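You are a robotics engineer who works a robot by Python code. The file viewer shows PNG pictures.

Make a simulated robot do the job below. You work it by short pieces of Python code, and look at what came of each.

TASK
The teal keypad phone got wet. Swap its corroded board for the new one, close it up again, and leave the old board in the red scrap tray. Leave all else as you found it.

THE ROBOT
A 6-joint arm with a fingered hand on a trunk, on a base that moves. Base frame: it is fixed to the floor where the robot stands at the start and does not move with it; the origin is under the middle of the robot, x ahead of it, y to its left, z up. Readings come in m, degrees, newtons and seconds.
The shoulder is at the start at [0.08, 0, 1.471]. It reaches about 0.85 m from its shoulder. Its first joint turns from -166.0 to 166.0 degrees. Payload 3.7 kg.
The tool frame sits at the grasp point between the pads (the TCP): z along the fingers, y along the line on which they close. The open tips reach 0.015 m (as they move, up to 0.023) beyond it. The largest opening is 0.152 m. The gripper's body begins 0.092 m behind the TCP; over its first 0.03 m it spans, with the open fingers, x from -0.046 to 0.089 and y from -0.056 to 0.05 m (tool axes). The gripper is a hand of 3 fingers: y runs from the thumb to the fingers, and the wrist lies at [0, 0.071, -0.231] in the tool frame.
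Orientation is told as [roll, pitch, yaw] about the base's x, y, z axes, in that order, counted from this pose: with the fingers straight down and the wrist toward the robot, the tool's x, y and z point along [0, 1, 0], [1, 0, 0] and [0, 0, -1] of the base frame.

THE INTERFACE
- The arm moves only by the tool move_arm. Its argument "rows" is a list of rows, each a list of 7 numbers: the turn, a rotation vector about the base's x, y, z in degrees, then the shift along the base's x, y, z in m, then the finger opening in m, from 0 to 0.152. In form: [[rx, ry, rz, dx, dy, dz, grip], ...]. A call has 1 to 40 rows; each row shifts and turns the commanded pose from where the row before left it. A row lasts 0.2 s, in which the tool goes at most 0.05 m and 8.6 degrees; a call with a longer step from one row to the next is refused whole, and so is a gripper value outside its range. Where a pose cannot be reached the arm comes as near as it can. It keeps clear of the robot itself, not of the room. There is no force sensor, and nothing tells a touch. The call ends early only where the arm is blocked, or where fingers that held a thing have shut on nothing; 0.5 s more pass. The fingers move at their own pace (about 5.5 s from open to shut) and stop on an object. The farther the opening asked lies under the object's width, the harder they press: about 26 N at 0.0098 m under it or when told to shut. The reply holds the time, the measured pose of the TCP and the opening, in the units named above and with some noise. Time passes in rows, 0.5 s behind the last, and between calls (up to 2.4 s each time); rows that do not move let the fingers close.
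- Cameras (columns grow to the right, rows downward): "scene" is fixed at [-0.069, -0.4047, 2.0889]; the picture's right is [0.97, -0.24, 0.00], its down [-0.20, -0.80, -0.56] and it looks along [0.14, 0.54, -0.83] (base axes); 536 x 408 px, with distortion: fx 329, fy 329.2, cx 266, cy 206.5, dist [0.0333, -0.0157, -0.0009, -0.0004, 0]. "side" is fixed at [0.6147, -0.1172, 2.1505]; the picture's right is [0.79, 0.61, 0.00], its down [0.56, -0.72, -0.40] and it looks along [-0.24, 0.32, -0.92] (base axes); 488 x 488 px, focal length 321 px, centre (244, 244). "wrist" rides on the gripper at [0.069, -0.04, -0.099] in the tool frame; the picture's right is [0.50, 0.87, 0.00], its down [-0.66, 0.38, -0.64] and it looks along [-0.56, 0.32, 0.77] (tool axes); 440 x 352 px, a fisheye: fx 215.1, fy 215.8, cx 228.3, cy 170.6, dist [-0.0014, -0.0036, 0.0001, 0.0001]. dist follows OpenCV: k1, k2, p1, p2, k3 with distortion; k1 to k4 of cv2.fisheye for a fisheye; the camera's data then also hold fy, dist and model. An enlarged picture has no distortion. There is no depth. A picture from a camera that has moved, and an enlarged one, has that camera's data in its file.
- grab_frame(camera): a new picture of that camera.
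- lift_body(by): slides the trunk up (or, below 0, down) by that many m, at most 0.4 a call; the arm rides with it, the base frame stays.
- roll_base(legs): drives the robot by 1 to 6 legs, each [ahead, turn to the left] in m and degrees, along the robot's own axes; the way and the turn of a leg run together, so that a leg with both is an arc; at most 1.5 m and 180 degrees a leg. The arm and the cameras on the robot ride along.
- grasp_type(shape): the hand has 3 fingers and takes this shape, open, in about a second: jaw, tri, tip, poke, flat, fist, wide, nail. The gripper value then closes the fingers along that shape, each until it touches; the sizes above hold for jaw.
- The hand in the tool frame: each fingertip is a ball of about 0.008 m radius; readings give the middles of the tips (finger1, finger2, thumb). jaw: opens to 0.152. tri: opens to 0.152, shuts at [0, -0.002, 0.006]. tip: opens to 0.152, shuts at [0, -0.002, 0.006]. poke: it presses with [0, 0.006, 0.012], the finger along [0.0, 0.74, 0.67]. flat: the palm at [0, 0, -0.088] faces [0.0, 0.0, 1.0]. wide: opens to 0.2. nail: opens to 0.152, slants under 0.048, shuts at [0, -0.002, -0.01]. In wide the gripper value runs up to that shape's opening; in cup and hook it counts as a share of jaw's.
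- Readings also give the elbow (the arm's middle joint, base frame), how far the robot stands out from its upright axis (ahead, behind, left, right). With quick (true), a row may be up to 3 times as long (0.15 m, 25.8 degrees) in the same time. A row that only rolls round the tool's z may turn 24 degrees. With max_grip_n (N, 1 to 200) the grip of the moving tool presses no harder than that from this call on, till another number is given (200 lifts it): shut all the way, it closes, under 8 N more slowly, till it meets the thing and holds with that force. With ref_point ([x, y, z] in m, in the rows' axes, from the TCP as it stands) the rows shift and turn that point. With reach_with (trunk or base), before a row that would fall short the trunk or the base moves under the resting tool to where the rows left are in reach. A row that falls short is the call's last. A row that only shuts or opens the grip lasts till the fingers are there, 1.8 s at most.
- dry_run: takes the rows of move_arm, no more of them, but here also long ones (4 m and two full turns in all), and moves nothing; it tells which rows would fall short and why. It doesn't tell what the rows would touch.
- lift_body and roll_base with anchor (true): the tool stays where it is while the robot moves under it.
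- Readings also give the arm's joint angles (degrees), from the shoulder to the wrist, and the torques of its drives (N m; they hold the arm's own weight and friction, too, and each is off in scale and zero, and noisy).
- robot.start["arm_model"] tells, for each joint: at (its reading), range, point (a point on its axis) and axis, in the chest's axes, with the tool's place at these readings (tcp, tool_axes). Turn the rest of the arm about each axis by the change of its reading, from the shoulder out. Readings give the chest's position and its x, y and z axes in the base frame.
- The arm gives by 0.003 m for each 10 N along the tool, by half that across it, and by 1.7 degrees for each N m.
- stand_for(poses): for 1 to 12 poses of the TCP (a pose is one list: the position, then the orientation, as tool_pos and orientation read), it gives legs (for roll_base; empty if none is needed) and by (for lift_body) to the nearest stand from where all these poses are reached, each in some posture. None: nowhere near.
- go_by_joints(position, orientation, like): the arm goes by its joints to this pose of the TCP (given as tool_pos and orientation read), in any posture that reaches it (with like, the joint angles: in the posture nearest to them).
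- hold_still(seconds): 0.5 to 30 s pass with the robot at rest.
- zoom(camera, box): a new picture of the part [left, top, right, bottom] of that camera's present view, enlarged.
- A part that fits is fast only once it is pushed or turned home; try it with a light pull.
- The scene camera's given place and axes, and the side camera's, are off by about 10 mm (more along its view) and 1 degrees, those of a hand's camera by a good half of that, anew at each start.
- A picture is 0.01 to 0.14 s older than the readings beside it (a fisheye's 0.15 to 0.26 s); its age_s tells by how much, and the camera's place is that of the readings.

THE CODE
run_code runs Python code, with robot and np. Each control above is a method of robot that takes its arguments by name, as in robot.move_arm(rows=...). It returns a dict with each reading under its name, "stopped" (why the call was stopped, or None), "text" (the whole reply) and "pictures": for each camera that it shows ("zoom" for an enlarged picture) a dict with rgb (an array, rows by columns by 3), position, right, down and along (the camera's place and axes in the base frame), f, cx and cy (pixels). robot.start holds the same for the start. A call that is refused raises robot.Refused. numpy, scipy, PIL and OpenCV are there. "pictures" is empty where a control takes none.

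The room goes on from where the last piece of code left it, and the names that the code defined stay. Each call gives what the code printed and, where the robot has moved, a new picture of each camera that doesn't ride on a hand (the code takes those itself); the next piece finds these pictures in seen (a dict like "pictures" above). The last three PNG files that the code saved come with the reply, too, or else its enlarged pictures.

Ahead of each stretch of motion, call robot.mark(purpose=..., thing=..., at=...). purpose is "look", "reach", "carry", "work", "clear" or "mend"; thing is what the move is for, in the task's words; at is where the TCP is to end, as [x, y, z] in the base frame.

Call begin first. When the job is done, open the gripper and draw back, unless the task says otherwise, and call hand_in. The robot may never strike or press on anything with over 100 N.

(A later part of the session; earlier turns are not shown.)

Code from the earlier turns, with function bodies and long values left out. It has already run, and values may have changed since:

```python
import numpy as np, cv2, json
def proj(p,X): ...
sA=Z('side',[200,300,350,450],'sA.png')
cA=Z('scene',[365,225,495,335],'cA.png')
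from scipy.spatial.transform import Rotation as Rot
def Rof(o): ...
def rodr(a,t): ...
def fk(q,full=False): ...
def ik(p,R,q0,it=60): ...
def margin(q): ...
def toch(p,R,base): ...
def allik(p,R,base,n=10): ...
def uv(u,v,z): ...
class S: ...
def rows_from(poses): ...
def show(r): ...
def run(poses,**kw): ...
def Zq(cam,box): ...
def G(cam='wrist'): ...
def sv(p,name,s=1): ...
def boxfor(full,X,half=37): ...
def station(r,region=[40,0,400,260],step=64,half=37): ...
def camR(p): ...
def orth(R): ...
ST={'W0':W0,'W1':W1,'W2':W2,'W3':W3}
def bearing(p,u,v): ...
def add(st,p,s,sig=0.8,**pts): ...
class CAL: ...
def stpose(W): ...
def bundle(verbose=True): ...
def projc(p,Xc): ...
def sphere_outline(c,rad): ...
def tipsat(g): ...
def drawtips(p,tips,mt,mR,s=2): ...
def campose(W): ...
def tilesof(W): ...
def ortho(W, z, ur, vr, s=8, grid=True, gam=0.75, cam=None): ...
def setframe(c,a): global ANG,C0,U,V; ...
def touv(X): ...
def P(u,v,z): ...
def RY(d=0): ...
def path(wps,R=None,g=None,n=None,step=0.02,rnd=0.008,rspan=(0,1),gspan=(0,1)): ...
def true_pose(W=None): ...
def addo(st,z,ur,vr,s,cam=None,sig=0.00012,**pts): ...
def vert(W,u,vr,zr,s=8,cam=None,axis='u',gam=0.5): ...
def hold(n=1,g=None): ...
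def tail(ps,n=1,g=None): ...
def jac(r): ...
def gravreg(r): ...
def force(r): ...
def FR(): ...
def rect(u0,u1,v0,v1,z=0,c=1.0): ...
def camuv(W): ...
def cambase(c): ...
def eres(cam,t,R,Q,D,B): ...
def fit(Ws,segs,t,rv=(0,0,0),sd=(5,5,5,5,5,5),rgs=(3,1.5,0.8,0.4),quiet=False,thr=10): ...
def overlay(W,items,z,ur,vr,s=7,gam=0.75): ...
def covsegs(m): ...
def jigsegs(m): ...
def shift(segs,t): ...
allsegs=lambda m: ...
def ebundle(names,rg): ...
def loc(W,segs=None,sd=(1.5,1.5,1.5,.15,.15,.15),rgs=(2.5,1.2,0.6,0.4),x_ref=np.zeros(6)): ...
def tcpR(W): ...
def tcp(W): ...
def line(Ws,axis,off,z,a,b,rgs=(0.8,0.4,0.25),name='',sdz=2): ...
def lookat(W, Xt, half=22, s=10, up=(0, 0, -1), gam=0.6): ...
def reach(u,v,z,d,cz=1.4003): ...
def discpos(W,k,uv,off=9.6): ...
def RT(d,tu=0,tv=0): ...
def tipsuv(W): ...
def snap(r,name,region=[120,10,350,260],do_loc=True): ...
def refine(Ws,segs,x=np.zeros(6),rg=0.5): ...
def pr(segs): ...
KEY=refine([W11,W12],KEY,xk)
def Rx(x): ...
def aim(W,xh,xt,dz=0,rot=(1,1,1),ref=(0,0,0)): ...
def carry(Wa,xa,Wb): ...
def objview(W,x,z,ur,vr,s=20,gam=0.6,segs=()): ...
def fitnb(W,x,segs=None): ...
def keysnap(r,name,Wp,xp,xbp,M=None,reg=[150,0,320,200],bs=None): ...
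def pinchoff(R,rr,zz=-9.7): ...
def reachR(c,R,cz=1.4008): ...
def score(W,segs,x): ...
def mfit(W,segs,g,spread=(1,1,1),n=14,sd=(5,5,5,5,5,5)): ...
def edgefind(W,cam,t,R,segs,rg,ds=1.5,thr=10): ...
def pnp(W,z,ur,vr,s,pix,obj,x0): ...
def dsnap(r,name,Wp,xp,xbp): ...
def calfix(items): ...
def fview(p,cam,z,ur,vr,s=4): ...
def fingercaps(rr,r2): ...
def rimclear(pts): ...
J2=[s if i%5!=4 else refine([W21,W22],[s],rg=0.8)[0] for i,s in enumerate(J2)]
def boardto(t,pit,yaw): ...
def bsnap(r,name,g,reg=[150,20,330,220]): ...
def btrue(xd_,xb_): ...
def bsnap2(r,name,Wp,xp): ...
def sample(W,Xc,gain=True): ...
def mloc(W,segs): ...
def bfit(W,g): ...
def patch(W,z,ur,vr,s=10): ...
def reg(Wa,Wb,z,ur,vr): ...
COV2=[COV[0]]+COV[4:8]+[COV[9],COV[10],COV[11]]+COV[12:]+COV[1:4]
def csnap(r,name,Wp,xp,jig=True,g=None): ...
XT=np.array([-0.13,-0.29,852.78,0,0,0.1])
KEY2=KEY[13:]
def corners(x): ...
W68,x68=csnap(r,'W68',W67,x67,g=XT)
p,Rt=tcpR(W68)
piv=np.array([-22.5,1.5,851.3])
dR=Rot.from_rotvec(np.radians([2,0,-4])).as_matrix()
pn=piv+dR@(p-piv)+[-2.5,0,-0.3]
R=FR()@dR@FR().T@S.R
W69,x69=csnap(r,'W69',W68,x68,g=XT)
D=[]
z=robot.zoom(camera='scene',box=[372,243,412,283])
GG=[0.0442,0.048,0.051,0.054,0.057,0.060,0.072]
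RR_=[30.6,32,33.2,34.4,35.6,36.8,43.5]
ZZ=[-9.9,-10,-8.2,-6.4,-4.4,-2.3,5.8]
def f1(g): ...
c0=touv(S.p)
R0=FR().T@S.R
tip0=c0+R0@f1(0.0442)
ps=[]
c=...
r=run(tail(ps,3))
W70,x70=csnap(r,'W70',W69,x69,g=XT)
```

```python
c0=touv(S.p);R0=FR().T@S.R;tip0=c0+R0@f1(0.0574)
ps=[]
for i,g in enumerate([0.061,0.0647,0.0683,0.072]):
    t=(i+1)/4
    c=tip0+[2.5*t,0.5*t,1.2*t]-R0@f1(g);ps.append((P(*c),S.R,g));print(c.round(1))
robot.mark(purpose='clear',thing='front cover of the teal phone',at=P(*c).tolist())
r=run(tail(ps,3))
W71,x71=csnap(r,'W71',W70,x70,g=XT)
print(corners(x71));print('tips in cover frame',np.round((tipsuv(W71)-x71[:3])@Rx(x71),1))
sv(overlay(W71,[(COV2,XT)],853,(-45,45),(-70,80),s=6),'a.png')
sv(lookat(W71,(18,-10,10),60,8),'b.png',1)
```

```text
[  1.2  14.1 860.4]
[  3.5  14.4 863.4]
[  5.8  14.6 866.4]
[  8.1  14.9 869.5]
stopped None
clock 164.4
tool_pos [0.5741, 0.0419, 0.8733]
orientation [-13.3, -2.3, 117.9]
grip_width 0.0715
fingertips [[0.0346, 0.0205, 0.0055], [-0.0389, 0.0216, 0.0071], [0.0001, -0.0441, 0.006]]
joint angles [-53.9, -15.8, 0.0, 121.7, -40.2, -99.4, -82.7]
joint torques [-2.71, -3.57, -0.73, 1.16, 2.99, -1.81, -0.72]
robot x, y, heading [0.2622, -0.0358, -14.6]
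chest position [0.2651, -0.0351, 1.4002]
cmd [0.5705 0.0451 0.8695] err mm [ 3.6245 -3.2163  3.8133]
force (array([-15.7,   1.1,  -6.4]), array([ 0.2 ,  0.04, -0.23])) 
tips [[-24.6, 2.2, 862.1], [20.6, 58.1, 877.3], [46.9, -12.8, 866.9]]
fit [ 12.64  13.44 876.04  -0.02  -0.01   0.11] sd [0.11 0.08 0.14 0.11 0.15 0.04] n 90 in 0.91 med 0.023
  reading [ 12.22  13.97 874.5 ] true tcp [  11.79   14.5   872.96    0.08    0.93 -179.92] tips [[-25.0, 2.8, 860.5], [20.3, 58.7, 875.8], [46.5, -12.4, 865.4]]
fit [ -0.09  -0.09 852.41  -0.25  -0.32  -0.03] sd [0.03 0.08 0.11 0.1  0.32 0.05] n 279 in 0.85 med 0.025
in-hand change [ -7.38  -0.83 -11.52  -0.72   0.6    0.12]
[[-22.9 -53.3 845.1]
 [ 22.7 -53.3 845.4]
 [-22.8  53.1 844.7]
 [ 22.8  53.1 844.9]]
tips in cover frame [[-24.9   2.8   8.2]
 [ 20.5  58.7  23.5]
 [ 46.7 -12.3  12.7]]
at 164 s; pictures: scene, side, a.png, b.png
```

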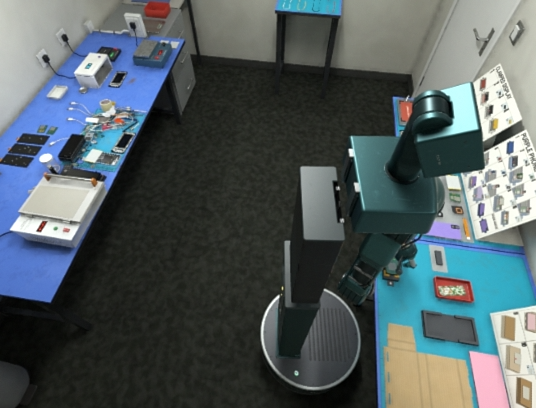

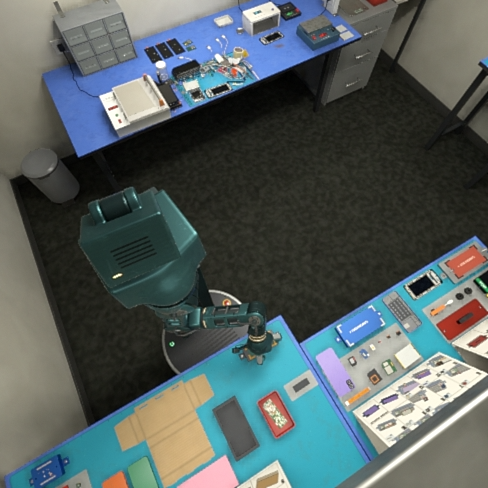

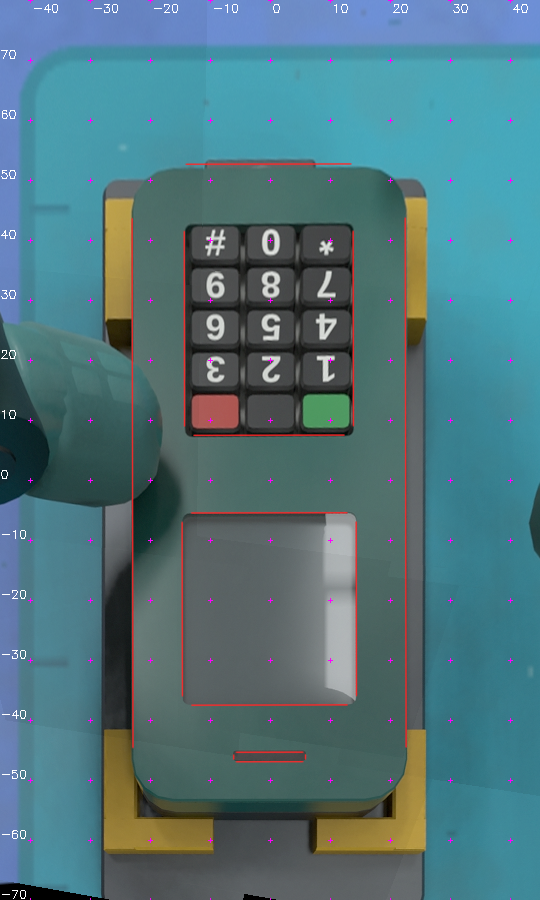

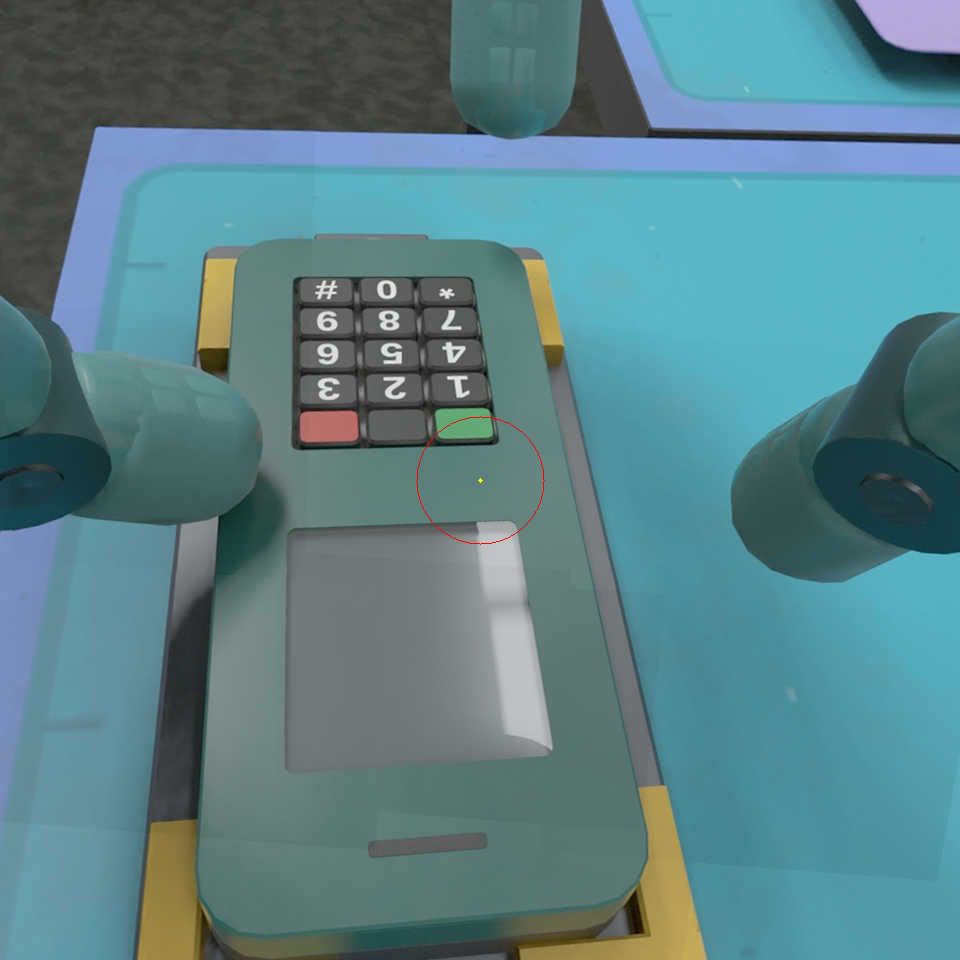

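```python
print([(k,W['r'].get('shape'),W['r']['grip_width']) for k,W in ST.items()][:14])
def fplane(W,ang,off=0,s=4):
    # ortho view of a finger's plane: radial coordinate (right), tool z (down)
    d=np.array([np.cos(ang),np.sin(ang),0]);nrm=np.array([-d[1],d[0],0])
    if nrm@(CAL.mt*1e3)<0:nrm=-nrm
    rr,zz=np.meshgrid(10+np.arange(110*s)/s,-80+np.arange(105*s)/s)
    X=rr[...,None]*d+zz[...,None]*np.array([0,0,1.])+off*nrm
    im=sample(W,(X-CAL.mt*1e3)@CAL.mR);im=(255*(im/255.)**0.55).astype(np.uint8).copy()
    for a in range(10,120,10):
        cv2.putText(im,str(a),((a-10)*s,10),0,0.35,(255,255,0),1)
        for b in range(-80,25,10):
            cv2.drawMarker(im,((a-10)*s,(b+80)*s),(255,0,255),0,4,1);cv2.putText(im,str(b),(0,(b+80)*s),0,0.35,(255,255,0),1)
    return im
ks=[k for k,W in ST.items() if W['r']['grip_width']>0.08];print([(k,ST[k]['r']['grip_width']) for k in ks])
sel=['W57','W69','W70','W71']+sorted(ks,key=lambda k:ST[k]['r']['grip_width'])[:1]+sorted(ks,key=lambda k:ST[k]['r']['grip_width'])[-1:]
ims=[fplane(ST[k],np.radians(30),8) for k in sel];print(sel)
sv(np.vstack([np.hstack(ims[:3]),np.hstack(ims[3:])]),'a.png')
sv(robot.start['pictures']['wrist']['rgb'],'b.png',2)
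sv(robot.grab_frame(camera='wrist')['pictures']['wrist']['rgb'],'c.png',2)
```

```text
[('W0', 'jaw', 0.1521), ('W1', 'jaw', 0.0997), ('W2', 'jaw', 0.0997), ('W3', 'jaw', 0.0997), ('W4', 'jaw', 0.0859), ('W5', 'jaw', 0.0535), ('W6', 'jaw', 0.0542), ('W7', 'jaw', 0.0538), ('W8', 'jaw', 0.0889), ('W9', 'jaw', 0.0877), ('W10', 'nail', 0.0736), ('W11', 'nail', 0.0594), ('W12', 'nail', 0.0477), ('W13', 'nail', 0.0182)]
[('W0', 0.1521), ('W1', 0.0997), ('W2', 0.0997), ('W3', 0.0997), ('W4', 0.0859), ('W8', 0.0889), ('W9', 0.0877)]
['W57', 'W69', 'W70', 'W71', 'W4', 'W0']
at 164 s; pictures: a.png, b.png, c.png
```

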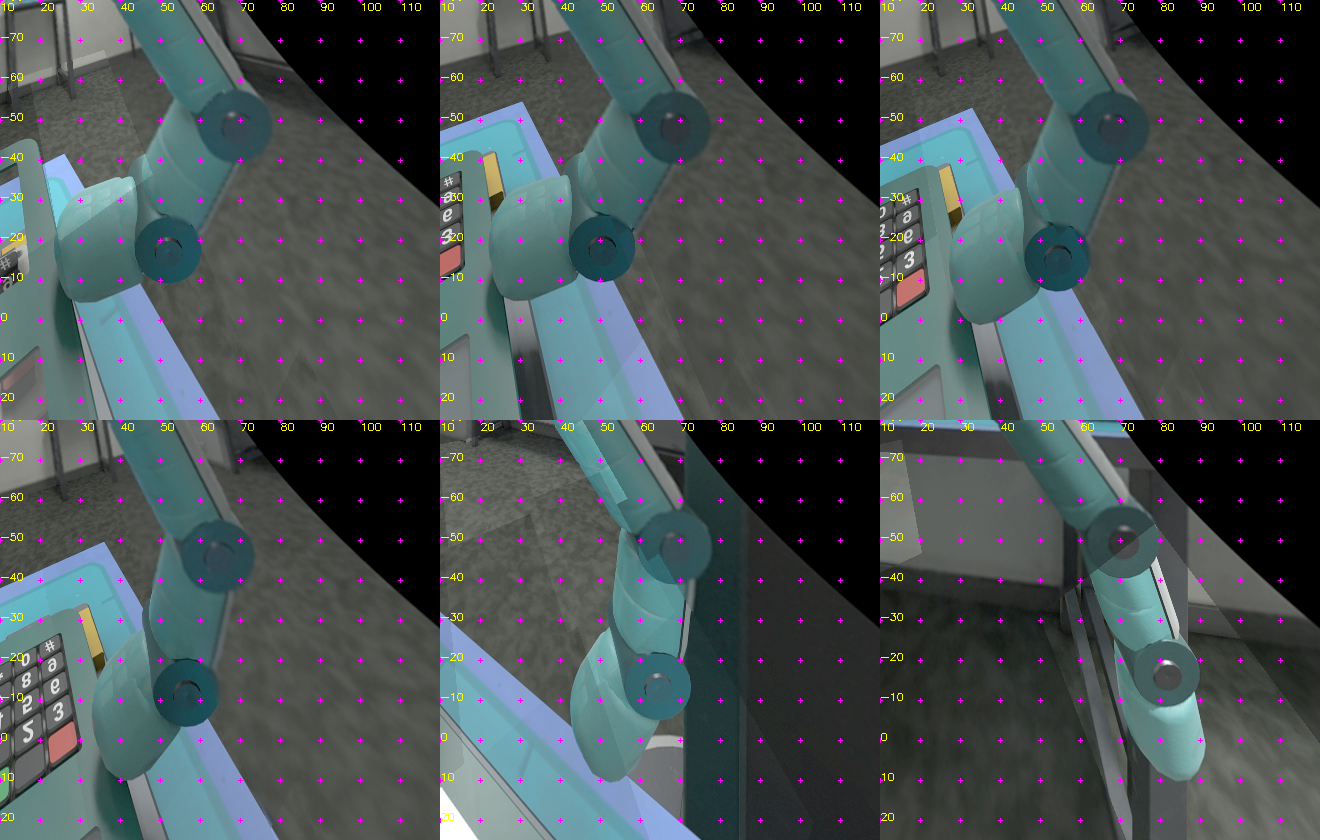

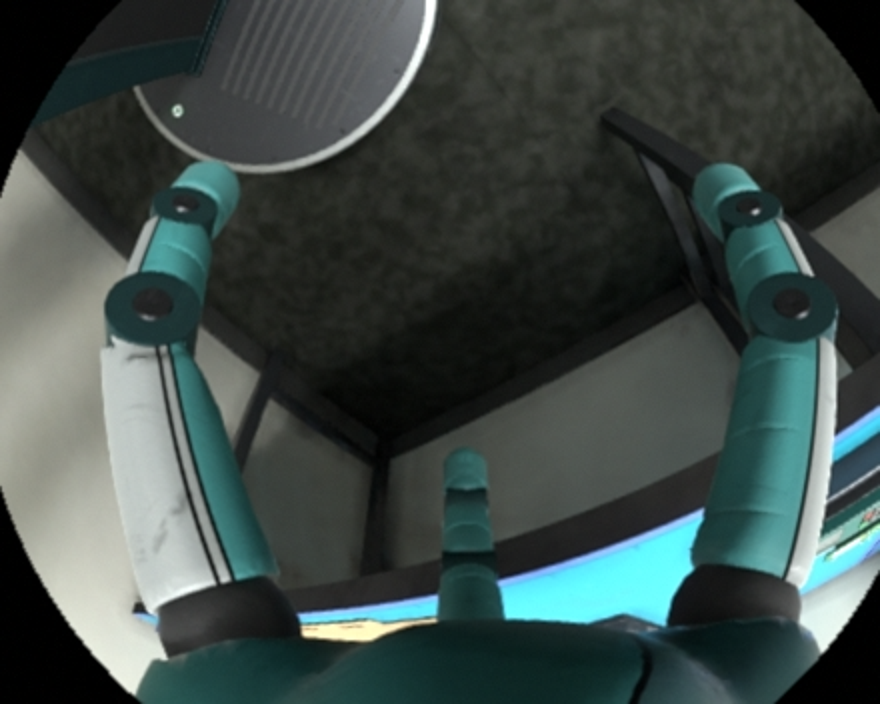

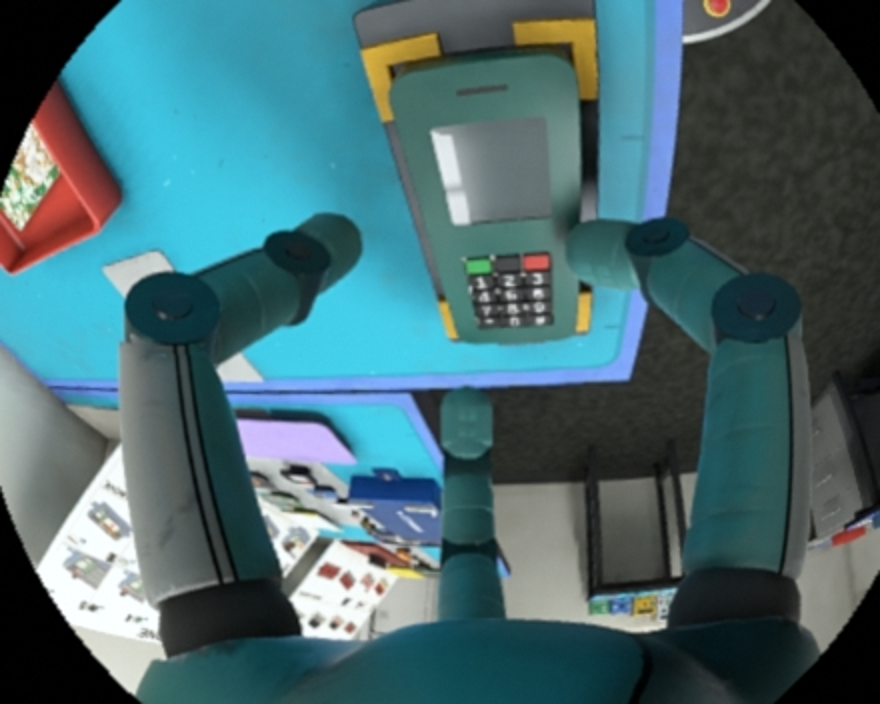

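```python
GG+=[0.152];RR_+=[84];ZZ+=[6]
c0=touv(S.p);R0=FR().T@S.R;tip0=c0+R0@f1(0.072);print(tip0)
tip1=np.array([-22.8,4.3,857.0]);ps=[];n=7
for i in range(n):
    t=(i+1)/n;g=0.072+t*0.024;Rn=Rot.from_rotvec(np.radians([-2*t,1*t,0])).as_matrix()@R0
    c=tip0+(tip1-tip0)*t-Rn@f1(g);ps.append((P(*c),FR()@Rn,g))
print(c.round(1),reachR(c,FR()@Rn))
robot.mark(purpose='clear',thing='front cover of the teal phone',at=P(*c).tolist())
r=run(tail(ps,3))
W72=snap(r,'W72',[190,0,380,230],False);mloc(W72,J2);x72=mfit(W72,COV2,XT,spread=(.6,.6,.6),n=8)
print(corners(x72));print('tips in cover frame',np.round((tipsuv(W72)-x72[:3])@Rx(x72),1))
sv(overlay(W72,[(COV2,XT)],853,(-45,45),(-70,80),s=6),'a.png')
sv(np.hstack([fplane(W71,np.radians(30),8),fplane(W72,np.radians(30),8),fplane(W72,np.radians(-90),8)]),'b.png',1)
```

```text
[-31.8464   1.8638 856.7422]
[ 28.7  21.8 870.3] ([-50, -11, 118, -39, -100, -88], 15, np.float64(0.0))
stopped None
clock 167.0
tool_pos [0.5897, 0.0448, 0.8734]
orientation [-10.3, -2.6, 117.3]
grip_width 0.0979
fingertips [[0.0506, 0.0297, 0.0059], [-0.0478, 0.0279, 0.006], [-0.0005, -0.0558, 0.0054]]
joint angles [-50.0, -11.4, 0.0, 118.3, -39.2, -100.4, -87.6]
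joint torques [-0.04, 3.04, -0.86, 4.12, -0.86, 0.26, 0.05]
robot x, y, heading [0.2622, -0.0358, -14.6]
chest position [0.2634, -0.0327, 1.4003]
cmd [0.5921 0.0435 0.8703] err mm [-2.4304  1.3097  3.1153]
force (array([ 1.2,  0.4, -0.1]), array([-0.04,  0.02, -0.04])) 
tips [[-28.1, 2.1, 859.7], [35.9, 74.8, 877.2], [69.9, -14.4, 865.6]]
fit [ 26.5   19.14 874.5   -0.08   0.03   0.04] sd [0.1  0.08 0.14 0.1  0.14 0.04] n 91 in 0.95 med 0.024
  reading [ 26.39  20.07 873.25] true tcp [ 26.27  21.01 872.     2.03  -1.05 179.72] tips [[-28.2, 3.1, 858.4], [35.8, 75.7, 876.0], [69.8, -13.5, 864.3]]
fit [ -0.32  -0.12 852.67  -0.11  -0.37   0.13] sd [0.03 0.07 0.11 0.1  0.33 0.05] n 289 in 0.87 med 0.024
[[-22.9 -53.4 845.2]
 [ 22.7 -53.3 845.5]
 [-23.2  53.  845. ]
 [ 22.4  53.1 845.3]]
tips in cover frame [[-27.8   3.3   5.9]
 [ 36.4  75.7  23.2]
 [ 70.2 -13.6  11.2]]
at 167 s; pictures: scene, side, a.png, b.png
```

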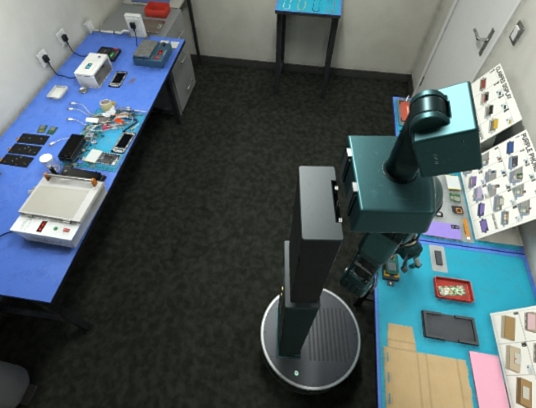

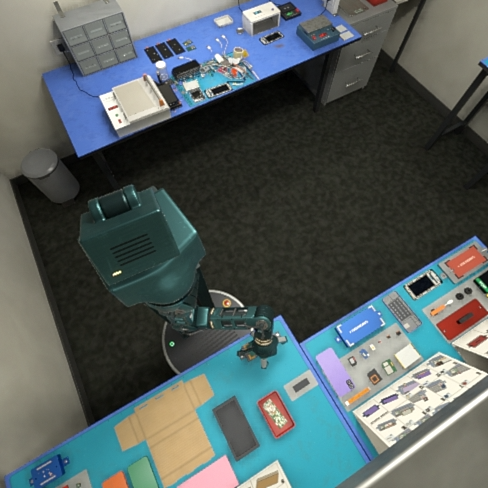

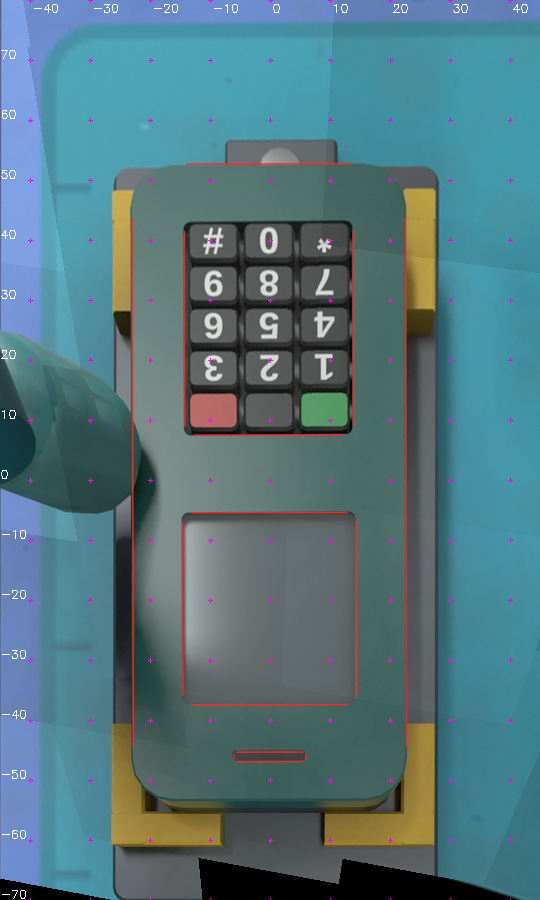

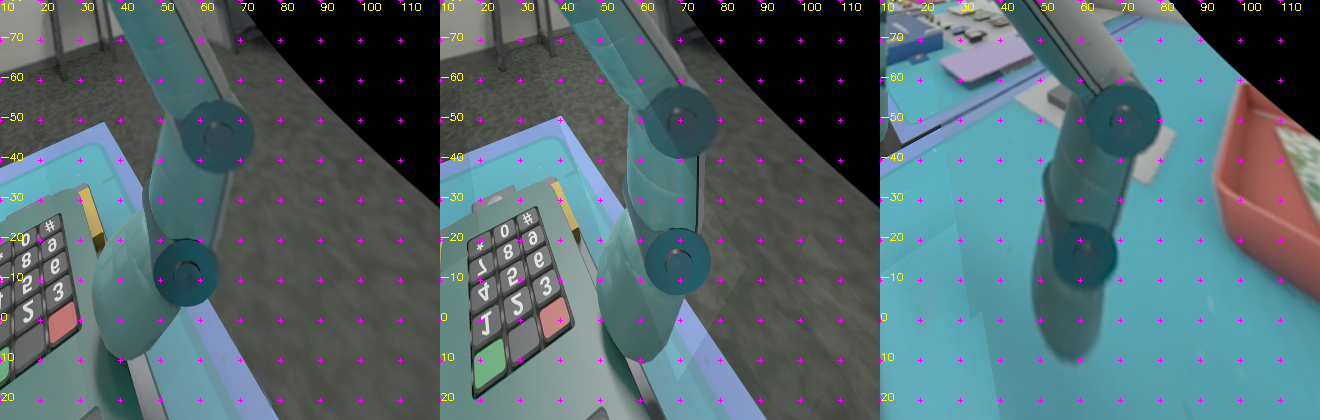

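```python
print(len(KEY),len(KEY2),[ (np.round(a,1).tolist(),np.round(b,1).tolist()) for a,b in KEY2])
print([ (np.round(a,1).tolist(),np.round(b,1).tolist()) for a,b in J2])
# keypad image shift in the fitted cover frame
def keyimg(W,x):
    o,Rc=camuv(W);s=20;us=-13+(np.arange(26*s)+.5)/s;vs=42-(np.arange(27*s)+.5)/s
    uu,vv=np.meshgrid(us,vs);X=np.dstack([uu,vv,np.full(uu.shape,0.7)])@Rx(x).T+x[:3]
    return sample(W,(X-o)@Rc).mean(2).astype(np.float32)
ref=keyimg(W71,x71)
def prep(a):
    a=a-cv2.GaussianBlur(a,(0,0),25);return np.clip(a-15,0,None)
for k in ['63','64','65','66','67','68','69','70','71','72']:
    a=keyimg(globals()['W'+k],globals()['x'+k]);M=np.eye(2,3,dtype=np.float32)
    cc,M=cv2.findTransformECC(prep(ref),prep(a),M,cv2.MOTION_TRANSLATION,(3,100,1e-5),None,9)
    print(k,round(cc,2),np.round(M[:,2]/20*[1,-1],2),np.round(camuv(globals()['W'+k])[0],1))
sv(np.hstack([objview(W71,x71,0,(-30,30),(-62,58),s=8),objview(W72,x72,0,(-30,30),(-62,58),s=8)]),'a.png')
z=robot.zoom(camera='scene',box=[370,243,416,285]);sv(z['pictures']['zoom']['rgb'],'b.png',1.6)
```

```text
21 8 [([-13.4, 16.8, 5.0], [-13.4, 20.4, 5.0]), ([13.4, 16.8, 5.0], [13.4, 20.4, 5.0]), ([-13.4, 23.9, 5.0], [-13.4, 27.5, 5.0]), ([13.4, 23.9, 5.0], [13.4, 27.5, 5.0]), ([-13.4, 38.0, 5.0], [-13.4, 41.6, 5.0]), ([13.4, 38.0, 5.0], [13.4, 41.6, 5.0]), ([-6.5, 42.6, 5.0], [-12.0, 42.6, 5.0]), ([6.5, 42.7, 5.0], [12.0, 42.7, 5.0])]
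[([-29.7, -58.9, 842.8], [-29.7, -38.7, 842.8]), ([-29.5, 39.7, 842.8], [-29.5, 58.9, 842.8]), ([-28.9, -37.5, 842.8], [-24.4, -37.5, 842.8]), ([-28.9, 60.2, 842.8], [-21.6, 60.2, 842.8]), ([-11.0, -59.9, 838.4], [-28.0, -59.9, 838.4]), ([29.3, -58.9, 842.8], [29.3, -38.7, 842.8]), ([29.5, 39.7, 842.8], [29.5, 58.9, 842.8]), ([28.9, -37.3, 842.8], [24.4, -37.3, 842.8]), ([28.9, 60.5, 842.8], [21.6, 60.5, 842.8]), ([11.0, -59.8, 838.4], [28.0, -59.8, 838.4])]
63 0.91 [-0.05 -0.02] [-12.  -73.3 942.8]
64 0.91 [-0.06 -0.04] [-12.1 -76.8 938.6]
65 0.94 [-0.06 -0.03] [-11.4 -77.6 940.9]
66 0.93 [-0.06 -0.04] [-11.1 -77.6 940. ]
67 0.93 [-0.06 -0.04] [-13.  -78.  939.4]
68 0.93 [-0.05 -0.06] [-12.  -77.4 938.8]
69 0.93 [-0.06 -0.08] [-18.2 -81.3 936.6]
70 0.98 [-0.07 -0.06] [-14.9 -80.3 944.3]
71 1.0 [0. 0.] [ -8.3 -80.2 954.6]
72 0.99 [-0.  0.] [  8.5 -70.7 957.5]
at 167 s; pictures: a.png, b.png
```

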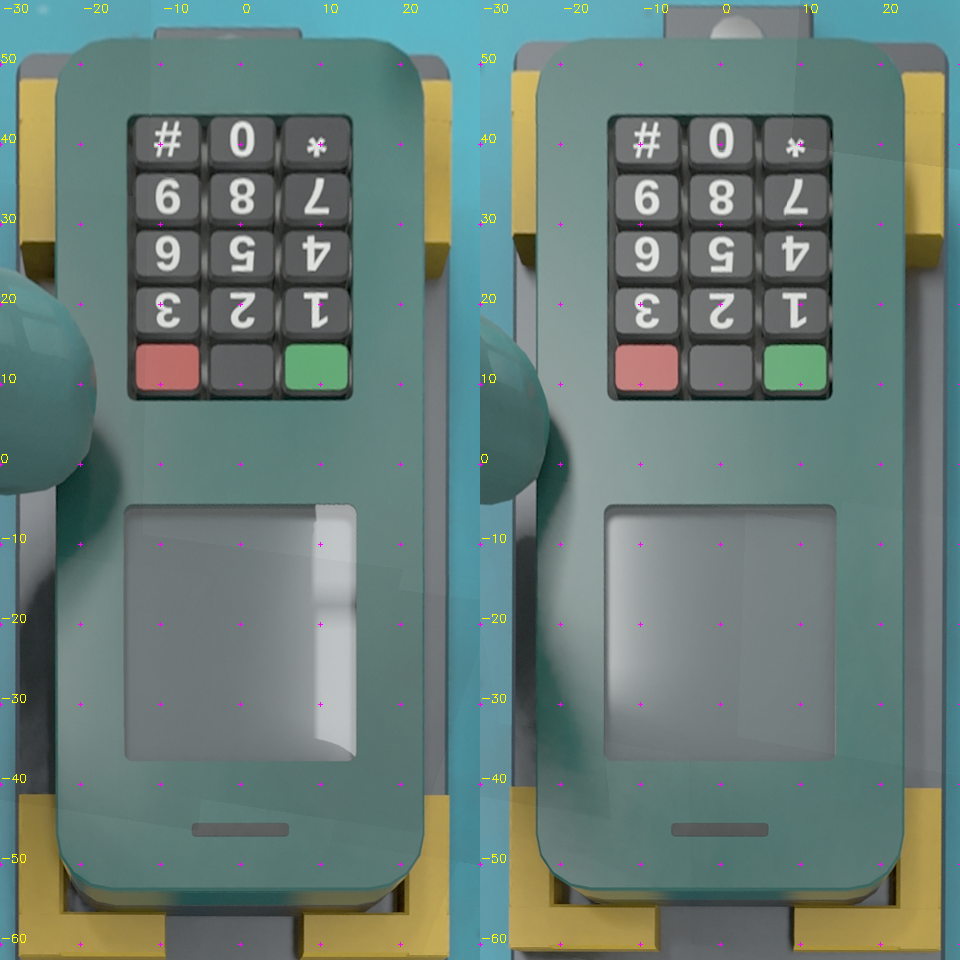

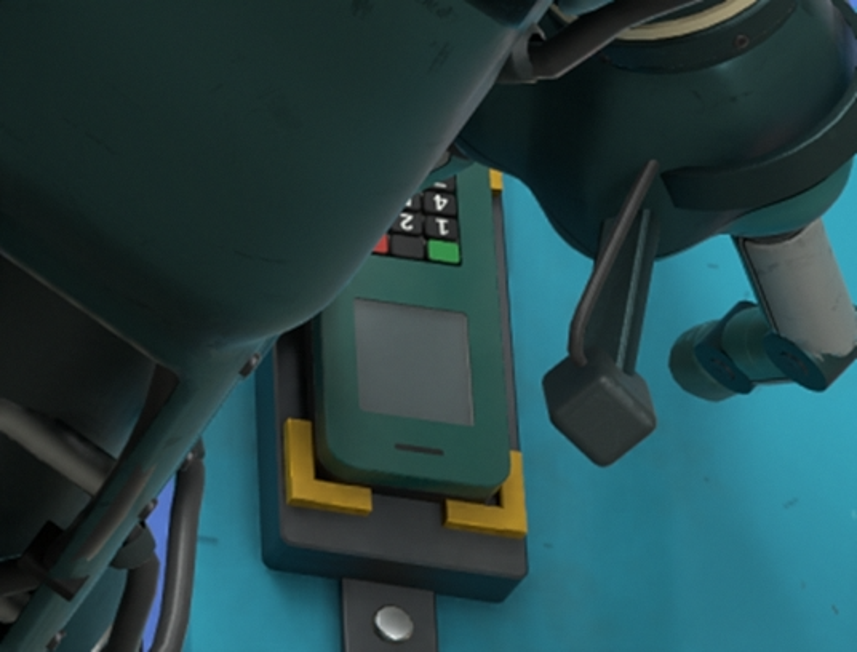

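```python
c=touv(S.p)+[1.6,0,0.4]
robot.mark(purpose='work',thing='front cover of the teal phone',at=P(*c).tolist())
r=run(tail(path([P(*c)],n=2),3))
W73=snap(r,'W73',[190,0,380,230],False);mloc(W73,J2);x73=mfit(W73,COV2,XT,spread=(.6,.6,.6),n=8)
print('tips in cover frame',np.round((tipsuv(W73)-x73[:3])@Rx(x73),1))
def keyshift(W,x):
    a=keyimg(W,x);M=np.eye(2,3,dtype=np.float32)
    cc,M=cv2.findTransformECC(prep(ref),prep(a),M,cv2.MOTION_TRANSLATION,(3,100,1e-5),None,9);return round(cc,2),np.round(M[:,2]/20*[1,-1],2)
print(keyshift(W73,x73))
sv(overlay(W73,[(COV2,XT)],853,(-45,45),(-70,80),s=6),'a.png')
```

```text
stopped None
clock 168.3
tool_pos [0.5921, 0.0446, 0.8729]
orientation [-10.0, -2.8, 117.3]
grip_width 0.0963
fingertips [[0.0485, 0.028, 0.0061], [-0.0478, 0.0279, 0.006], [-0.0005, -0.0558, 0.0054]]
joint angles [-49.7, -11.0, 0.0, 118.1, -39.0, -100.5, -88.0]
joint torques [0.33, 3.67, -0.74, 3.83, -0.99, 0.51, 0.15]
robot x, y, heading [0.2622, -0.0358, -14.6]
chest position [0.2632, -0.0328, 1.4003]
cmd [0.5936 0.0429 0.8707] err mm [-1.5053  1.7298  2.2153]
force (array([ 3.3,  1. , -1.9]), array([-0.07,  0.09, -0.05])) 
tips [[-23.8, 4.7, 861.0], [37.6, 76.9, 878.1], [71.7, -12.2, 866.3]]
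fit [ 28.64  22.25 875.83  -0.02   0.05   0.1 ] sd [0.1  0.08 0.14 0.1  0.14 0.04] n 90 in 0.94 med 0.022
  reading [ 28.11  22.16 874.22] true tcp [ 27.59  22.07 872.6    2.05  -1.28 179.73] tips [[-24.3, 4.7, 859.3], [37.1, 76.8, 876.5], [71.1, -12.4, 864.7]]
fit [ -0.31  -0.2  852.85  -0.24  -0.3    0.05] sd [0.03 0.07 0.12 0.11 0.36 0.06] n 284 in 0.89 med 0.042
tips in cover frame [[-23.9   4.9   6.6]
 [ 37.6  76.9  23.8]
 [ 71.5 -12.3  11.4]]
(0.99, array([-0.01, -0.02]))
at 168 s; pictures: scene, side, a.png
```

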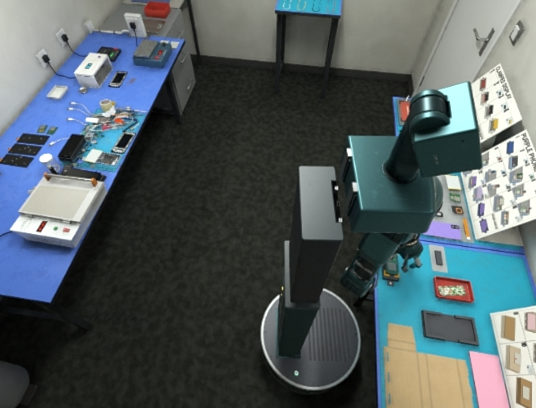

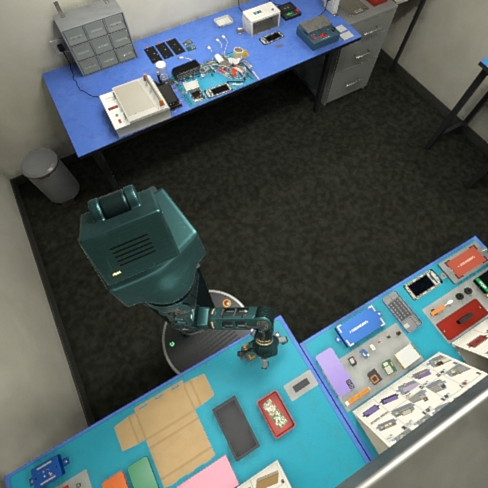

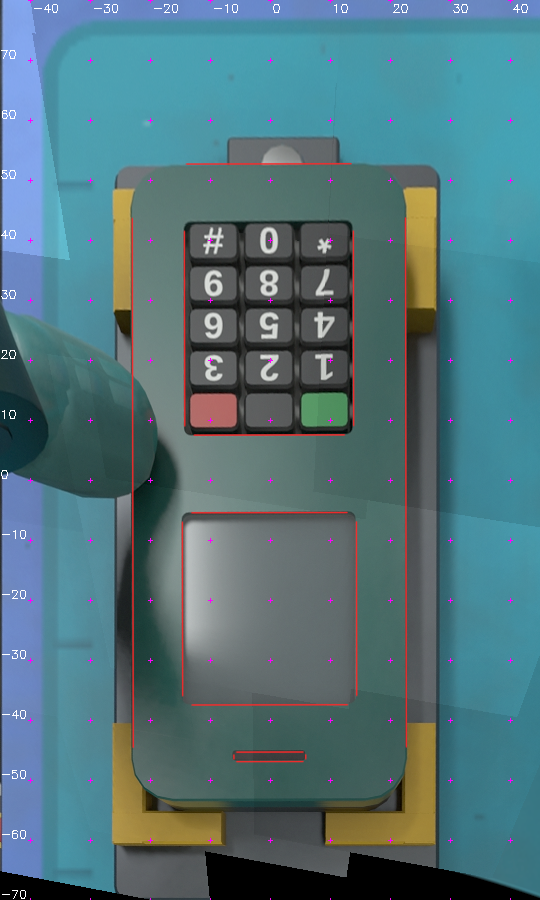

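```python
c=touv(S.p)+[-4,-0.5,0.3]
robot.mark(purpose='clear',thing='teal keypad phone',at=P(*c).tolist())
r=run(path([P(*c)],g=0.104,n=3),max_grip_n=10)
print(force(r))
W74=snap(r,'W74',[190,0,380,230],False);mloc(W74,J2);x74=mfit(W74,COV2,XT,spread=(.6,.6,.6),n=8)
print('tips in cover frame',np.round((tipsuv(W74)-x74[:3])@Rx(x74),1),keyshift(W74,x74))
sv(overlay(W74,[(COV2,XT)],853,(-45,45),(-70,80),s=6),'a.png')
for cc in [(30,30,940),(50,60,1000),(60,80,1010),(30,60,1000)]:print(cc,reachR(np.array(cc,float),S.R))
```

```text
stopped None
clock 169.4
tool_pos [0.5884, 0.0447, 0.87]
orientation [-10.2, -2.6, 117.5]
grip_width 0.1023
fingertips [[0.0511, 0.0299, 0.0071], [-0.0519, 0.03, 0.0062], [0.0004, -0.06, 0.0064]]
joint angles [-50.3, -11.6, 0.0, 118.5, -39.2, -100.5, -87.3]
joint torques [-0.69, 1.99, -0.82, 3.69, -0.76, 0.2, -0.01]
robot x, y, heading [0.2623, -0.0358, -14.6]
chest position [0.2639, -0.0333, 1.4005]
cmd [0.5897 0.044  0.871 ] err mm [-1.3242  0.7404 -0.9847]
(array([ 0.2,  0.2, -1.6]), array([-0.03, -0.17,  0.01]))
force (array([ 0.2,  0.2, -1.6]), array([-0.03, -0.17,  0.01])) 
tips [[-29.5, 3.8, 857.3], [35.8, 81.1, 876.5], [71.6, -15.7, 863.0]]
fit [ 25.62  23.14 871.38  -0.12   0.03   0.17] sd [0.1  0.08 0.14 0.1  0.14 0.04] n 91 in 0.95 med 0.023
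  reading [ 25.33  21.88 872.04] true tcp [ 25.04  20.62 872.7    2.1   -1.14 179.66] tips [[-29.9, 2.7, 857.9], [35.7, 79.8, 877.2], [71.2, -17.1, 863.6]]
fit [ -0.35  -0.14 852.71  -0.18  -0.44   0.13] sd [0.03 0.07 0.12 0.1  0.34 0.05] n 288 in 0.9 med 0.027
tips in cover frame [[-29.5   2.9   5.4]
 [ 36.4  79.8  24.5]
 [ 71.6 -17.2  10.3]] (0.99, array([0.01, 0.01]))
(30, 30, 940) ([-50, -6, 129, -42, -112, -98], 2, np.float64(0.0))
(50, 60, 1000) ([-50, 5, 131, -47, -115, -109], 0, np.float64(0.0477))
(60, 80, 1010) ([-51, 10, 128, -48, -115, -110], 0, np.float64(0.0544))
(30, 60, 1000) ([-54, 4, 133, -50, -115, -108], 0, np.float64(0.0639))
at 169 s; pictures: scene, side, a.png
```

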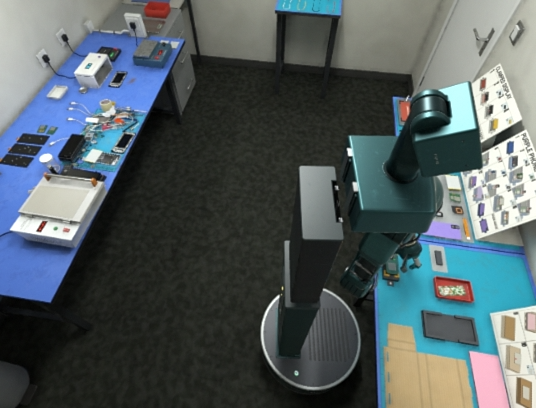

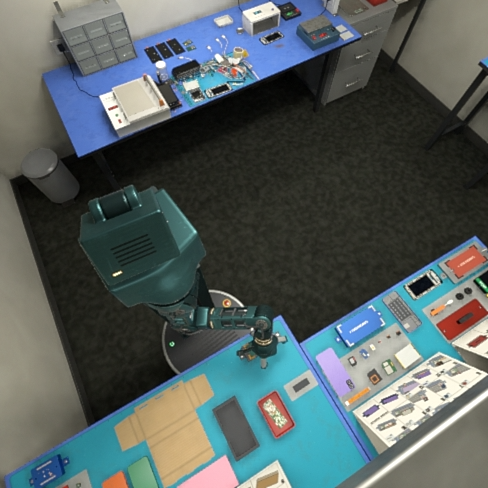

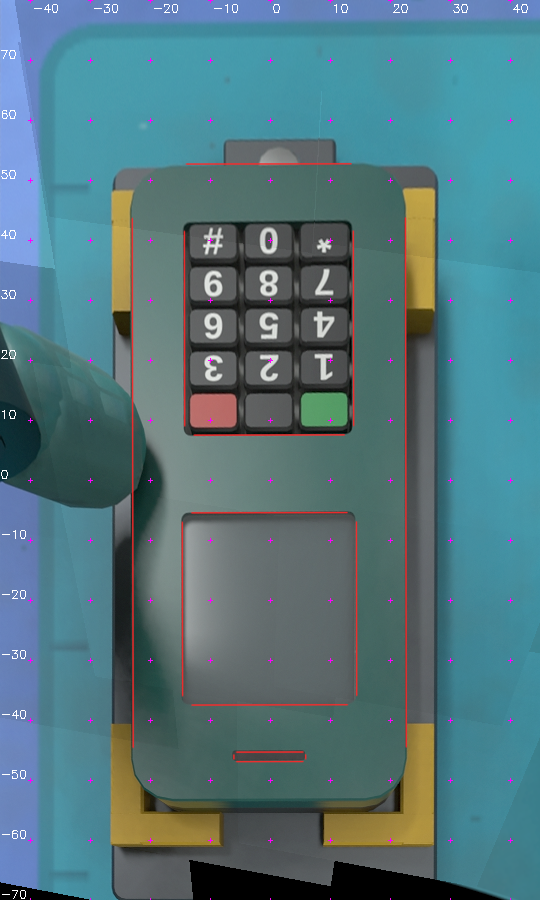

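```python
for cc in [(90,70,1000),(110,80,1010)]:
  for a in [(-39,12,0),(-39,18,-12),(-39,18,12),(-30,20,-20)]:
    print(cc,a,reachR(np.array(cc,float),RT(*a)),round(np.degrees(Rot.from_matrix(RT(*a)@S.R.T).magnitude()),1))
c=touv(S.p)
ps=path([P(*(c+[-3,0,8])),P(*(c+[-2,2,55])),P(100,75,1005)],RT(-39,18,-12),g=0.152,n=14,rspan=(0.12,1),gspan=(0,0.7))
ps=[(p,R,min(0.152,0.104+0.005*(i+1))) for i,(p,R,g) in enumerate(ps)]
print(robot.dry_run(rows=rows_from(ps))['text'])
for p,R,g in ps:print(np.round(touv(p)+FR().T@R@f1(g),1))
```

```text
(90, 70, 1000) (-39, 12, 0) ([-18, 20, 109, 55, -112, -172], 0, np.float64(0.2765)) 141.4
(90, 70, 1000) (-39, 18, -12) ([-18, 14, 121, 52, -106, -172], 0, np.float64(0.3084)) 141.8
(90, 70, 1000) (-39, 18, 12) ([-13, 23, 97, 67, -111, -172], 0, np.float64(0.2794)) 142.2
(90, 70, 1000) (-30, 20, -20) ([-22, 13, 126, 48, -107, -172], 0, np.float64(0.3544)) 150.9
(110, 80, 1010) (-39, 12, 0) ([-18, 24, 105, 55, -111, -172], 0, np.float64(0.2783)) 141.4
(110, 80, 1010) (-39, 18, -12) ([-18, 18, 118, 52, -106, -172], 0, np.float64(0.3074)) 141.8
(110, 80, 1010) (-39, 18, 12) ([-13, 27, 92, 67, -110, -172], 0, np.float64(0.2825)) 142.2
(110, 80, 1010) (-30, 20, -20) ([-22, 17, 122, 49, -108, -172], 0, np.float64(0.3537)) 150.9
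would fall short: row 9, 10, 11, 12, 13, 14 (row 9: joint 6 at its end (1 is at the shoulder); short by 0.018 m and 16.0 degrees; another posture of the arm reaches the last pose; with reach_with the robot looks for a place from which the rows are in reach)
fingertips at the last pose, as now bent (base frame): [[0.722, 0.028, 0.995], [0.621, 0.047, 0.991], [0.688, 0.124, 1.012]]
[-32.6   1.7 862.1]
[-36.2   1.1 870.4]
[-36.7  -3.9 880.7]
[-30.8 -17.1 891.9]
[-18.5 -29.2 904. ]
[  4.8 -35.4 914.1]
[ 34.3 -36.1 924.3]
[ 65.9 -31.6 935.5]
[ 97.2 -21.7 947.3]
[125.1  -6.8 959.4]
[147.1  11.1 971. ]
[163.3  28.2 981. ]
[174.1  42.3 988.9]
[180.1  51.5 993.8]
at 169 s; pictures: scene, side
```

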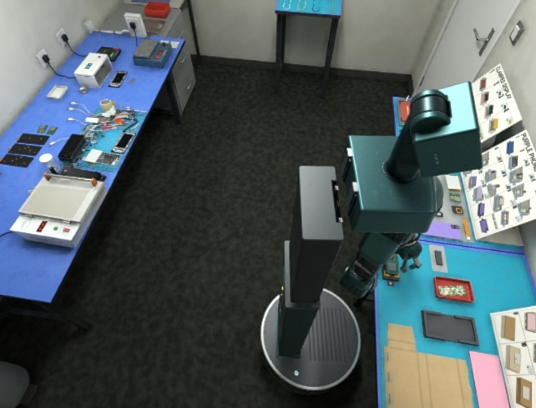

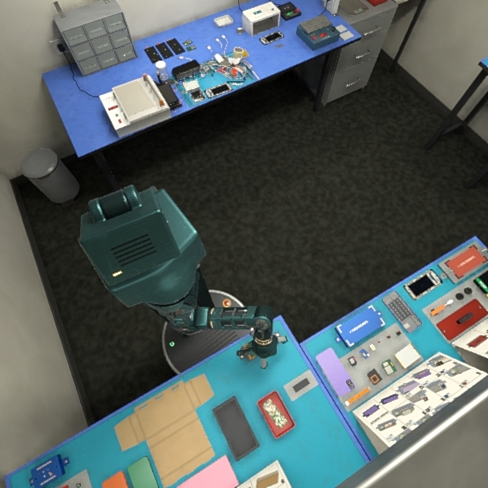

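```python
def Rl(tu,tv):return FR()@Rot.from_rotvec(np.radians([tu,tv,0])).as_matrix()@FR().T@S.R
for cc in [(70,60,1000),(100,75,1005)]:
  for a in [(0,0),(8,0),(8,-10),(5,-15),(12,-12)]:
    print(cc,a,reachR(np.array(cc,float),Rl(*a)))
ps=path([P(*(c+[-3,0,8])),P(*(c+[-2,2,55])),P(80,70,1005)],Rl(8,-12),g=0.152,n=12,rspan=(0.12,1))
ps=[(p,R,min(0.152,0.104+0.005*(i+1))) for i,(p,R,g) in enumerate(ps)]
print(robot.dry_run(rows=rows_from(ps))['text'])
for p,R,g in ps:print(np.round(touv(p)+FR().T@R@f1(g),1))
```

```text
(70, 60, 1000) (0, 0) ([-47, 7, 129, -46, -115, -111], 0, np.float64(0.0327))
(70, 60, 1000) (8, 0) ([-43, 3, 134, -37, -115, -106], 0, np.float64(0.0073))
(70, 60, 1000) (8, -10) ([-50, -2, 136, -46, -109, -99], 5, np.float64(0.0))
(70, 60, 1000) (5, -15) ([-55, -3, 134, -53, -108, -97], 6, np.float64(0.0))
(70, 60, 1000) (12, -12) ([-50, -6, 138, -44, -105, -95], 9, np.float64(0.0))
(100, 75, 1005) (0, 0) ([-44, 12, 124, -44, -115, -112], 0, np.float64(0.0193))
(100, 75, 1005) (8, 0) ([-40, 8, 128, -36, -115, -107], 0, np.float64(0.0))
(100, 75, 1005) (8, -10) ([-46, 3, 131, -44, -108, -102], 7, np.float64(0.0))
(100, 75, 1005) (5, -15) ([-51, 2, 130, -51, -106, -100], 9, np.float64(0.0))
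(100, 75, 1005) (12, -12) ([-46, 0, 133, -42, -103, -98], 11, np.float64(0.0))
every row is in reach
fingertips at the last pose, as now bent (base frame): [[0.604, 0.074, 0.978], [0.687, 0.119, 1.021], [0.687, 0.016, 1.002]]
[-32.8   1.7 862.8]
[-36.3   1.1 872.5]
[-38.4   1.  884.4]
[-39.8   1.3 897.8]
[-37.3   4.7 910.6]
[-29.9  11.9 921.4]
[-22.1  19.4 932. ]
[-14.6  26.7 941.9]
[ -8.   33.2 950.7]
[ -1.7  39.  958.3]
[  4.2  43.9 964.6]
[  7.8  46.8 968.4]
at 169 s; pictures: scene, side
```

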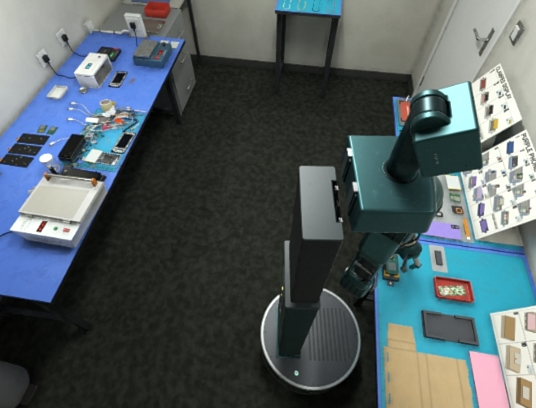

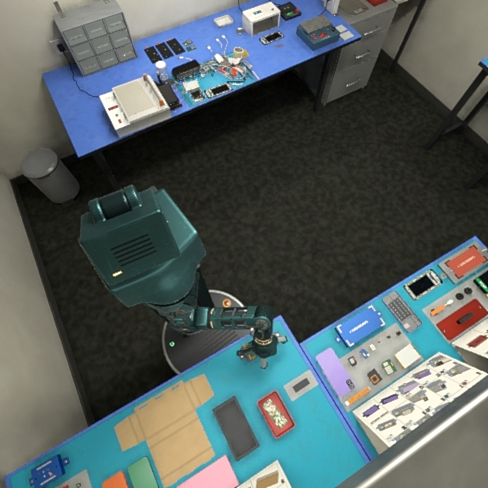

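```python
robot.mark(purpose='clear',thing='teal keypad phone',at=ps[-1][0].tolist())
r=run(tail(ps,2))
A=Zq('scene',[365,225,495,335]);B=Zq('side',[200,300,350,450])
rg=lambda p:p['rgb'] if isinstance(p,dict) else p
sv(np.hstack([rg(cA),rg(A)]),'a.png',1.3)
sv(np.hstack([rg(sA),rg(B)]),'b.png',1.3)
sv(G(),'c.png',2)
```

```text
stopped None
clock 172.3
tool_pos [0.6558, 0.0694, 1.0049]
orientation [-23.8, 1.4, 117.6]
grip_width 0.1521
fingertips [[0.073, 0.0424, 0.006], [-0.0732, 0.0423, 0.0061], [0.0003, -0.0844, 0.0064]]
joint angles [-50.9, -0.4, 0.0, 134.1, -47.7, -108.9, -99.2]
joint torques [-0.11, 4.58, -0.72, 3.69, -0.57, 0.56, 0.01]
robot x, y, heading [0.2622, -0.0358, -14.6]
chest position [0.2639, -0.0334, 1.4006]
cmd [0.6581 0.068  1.005 ] err mm [-2.3337  1.4112 -0.1   ]
at 172 s; pictures: scene, side, a.png, b.png, c.png
```

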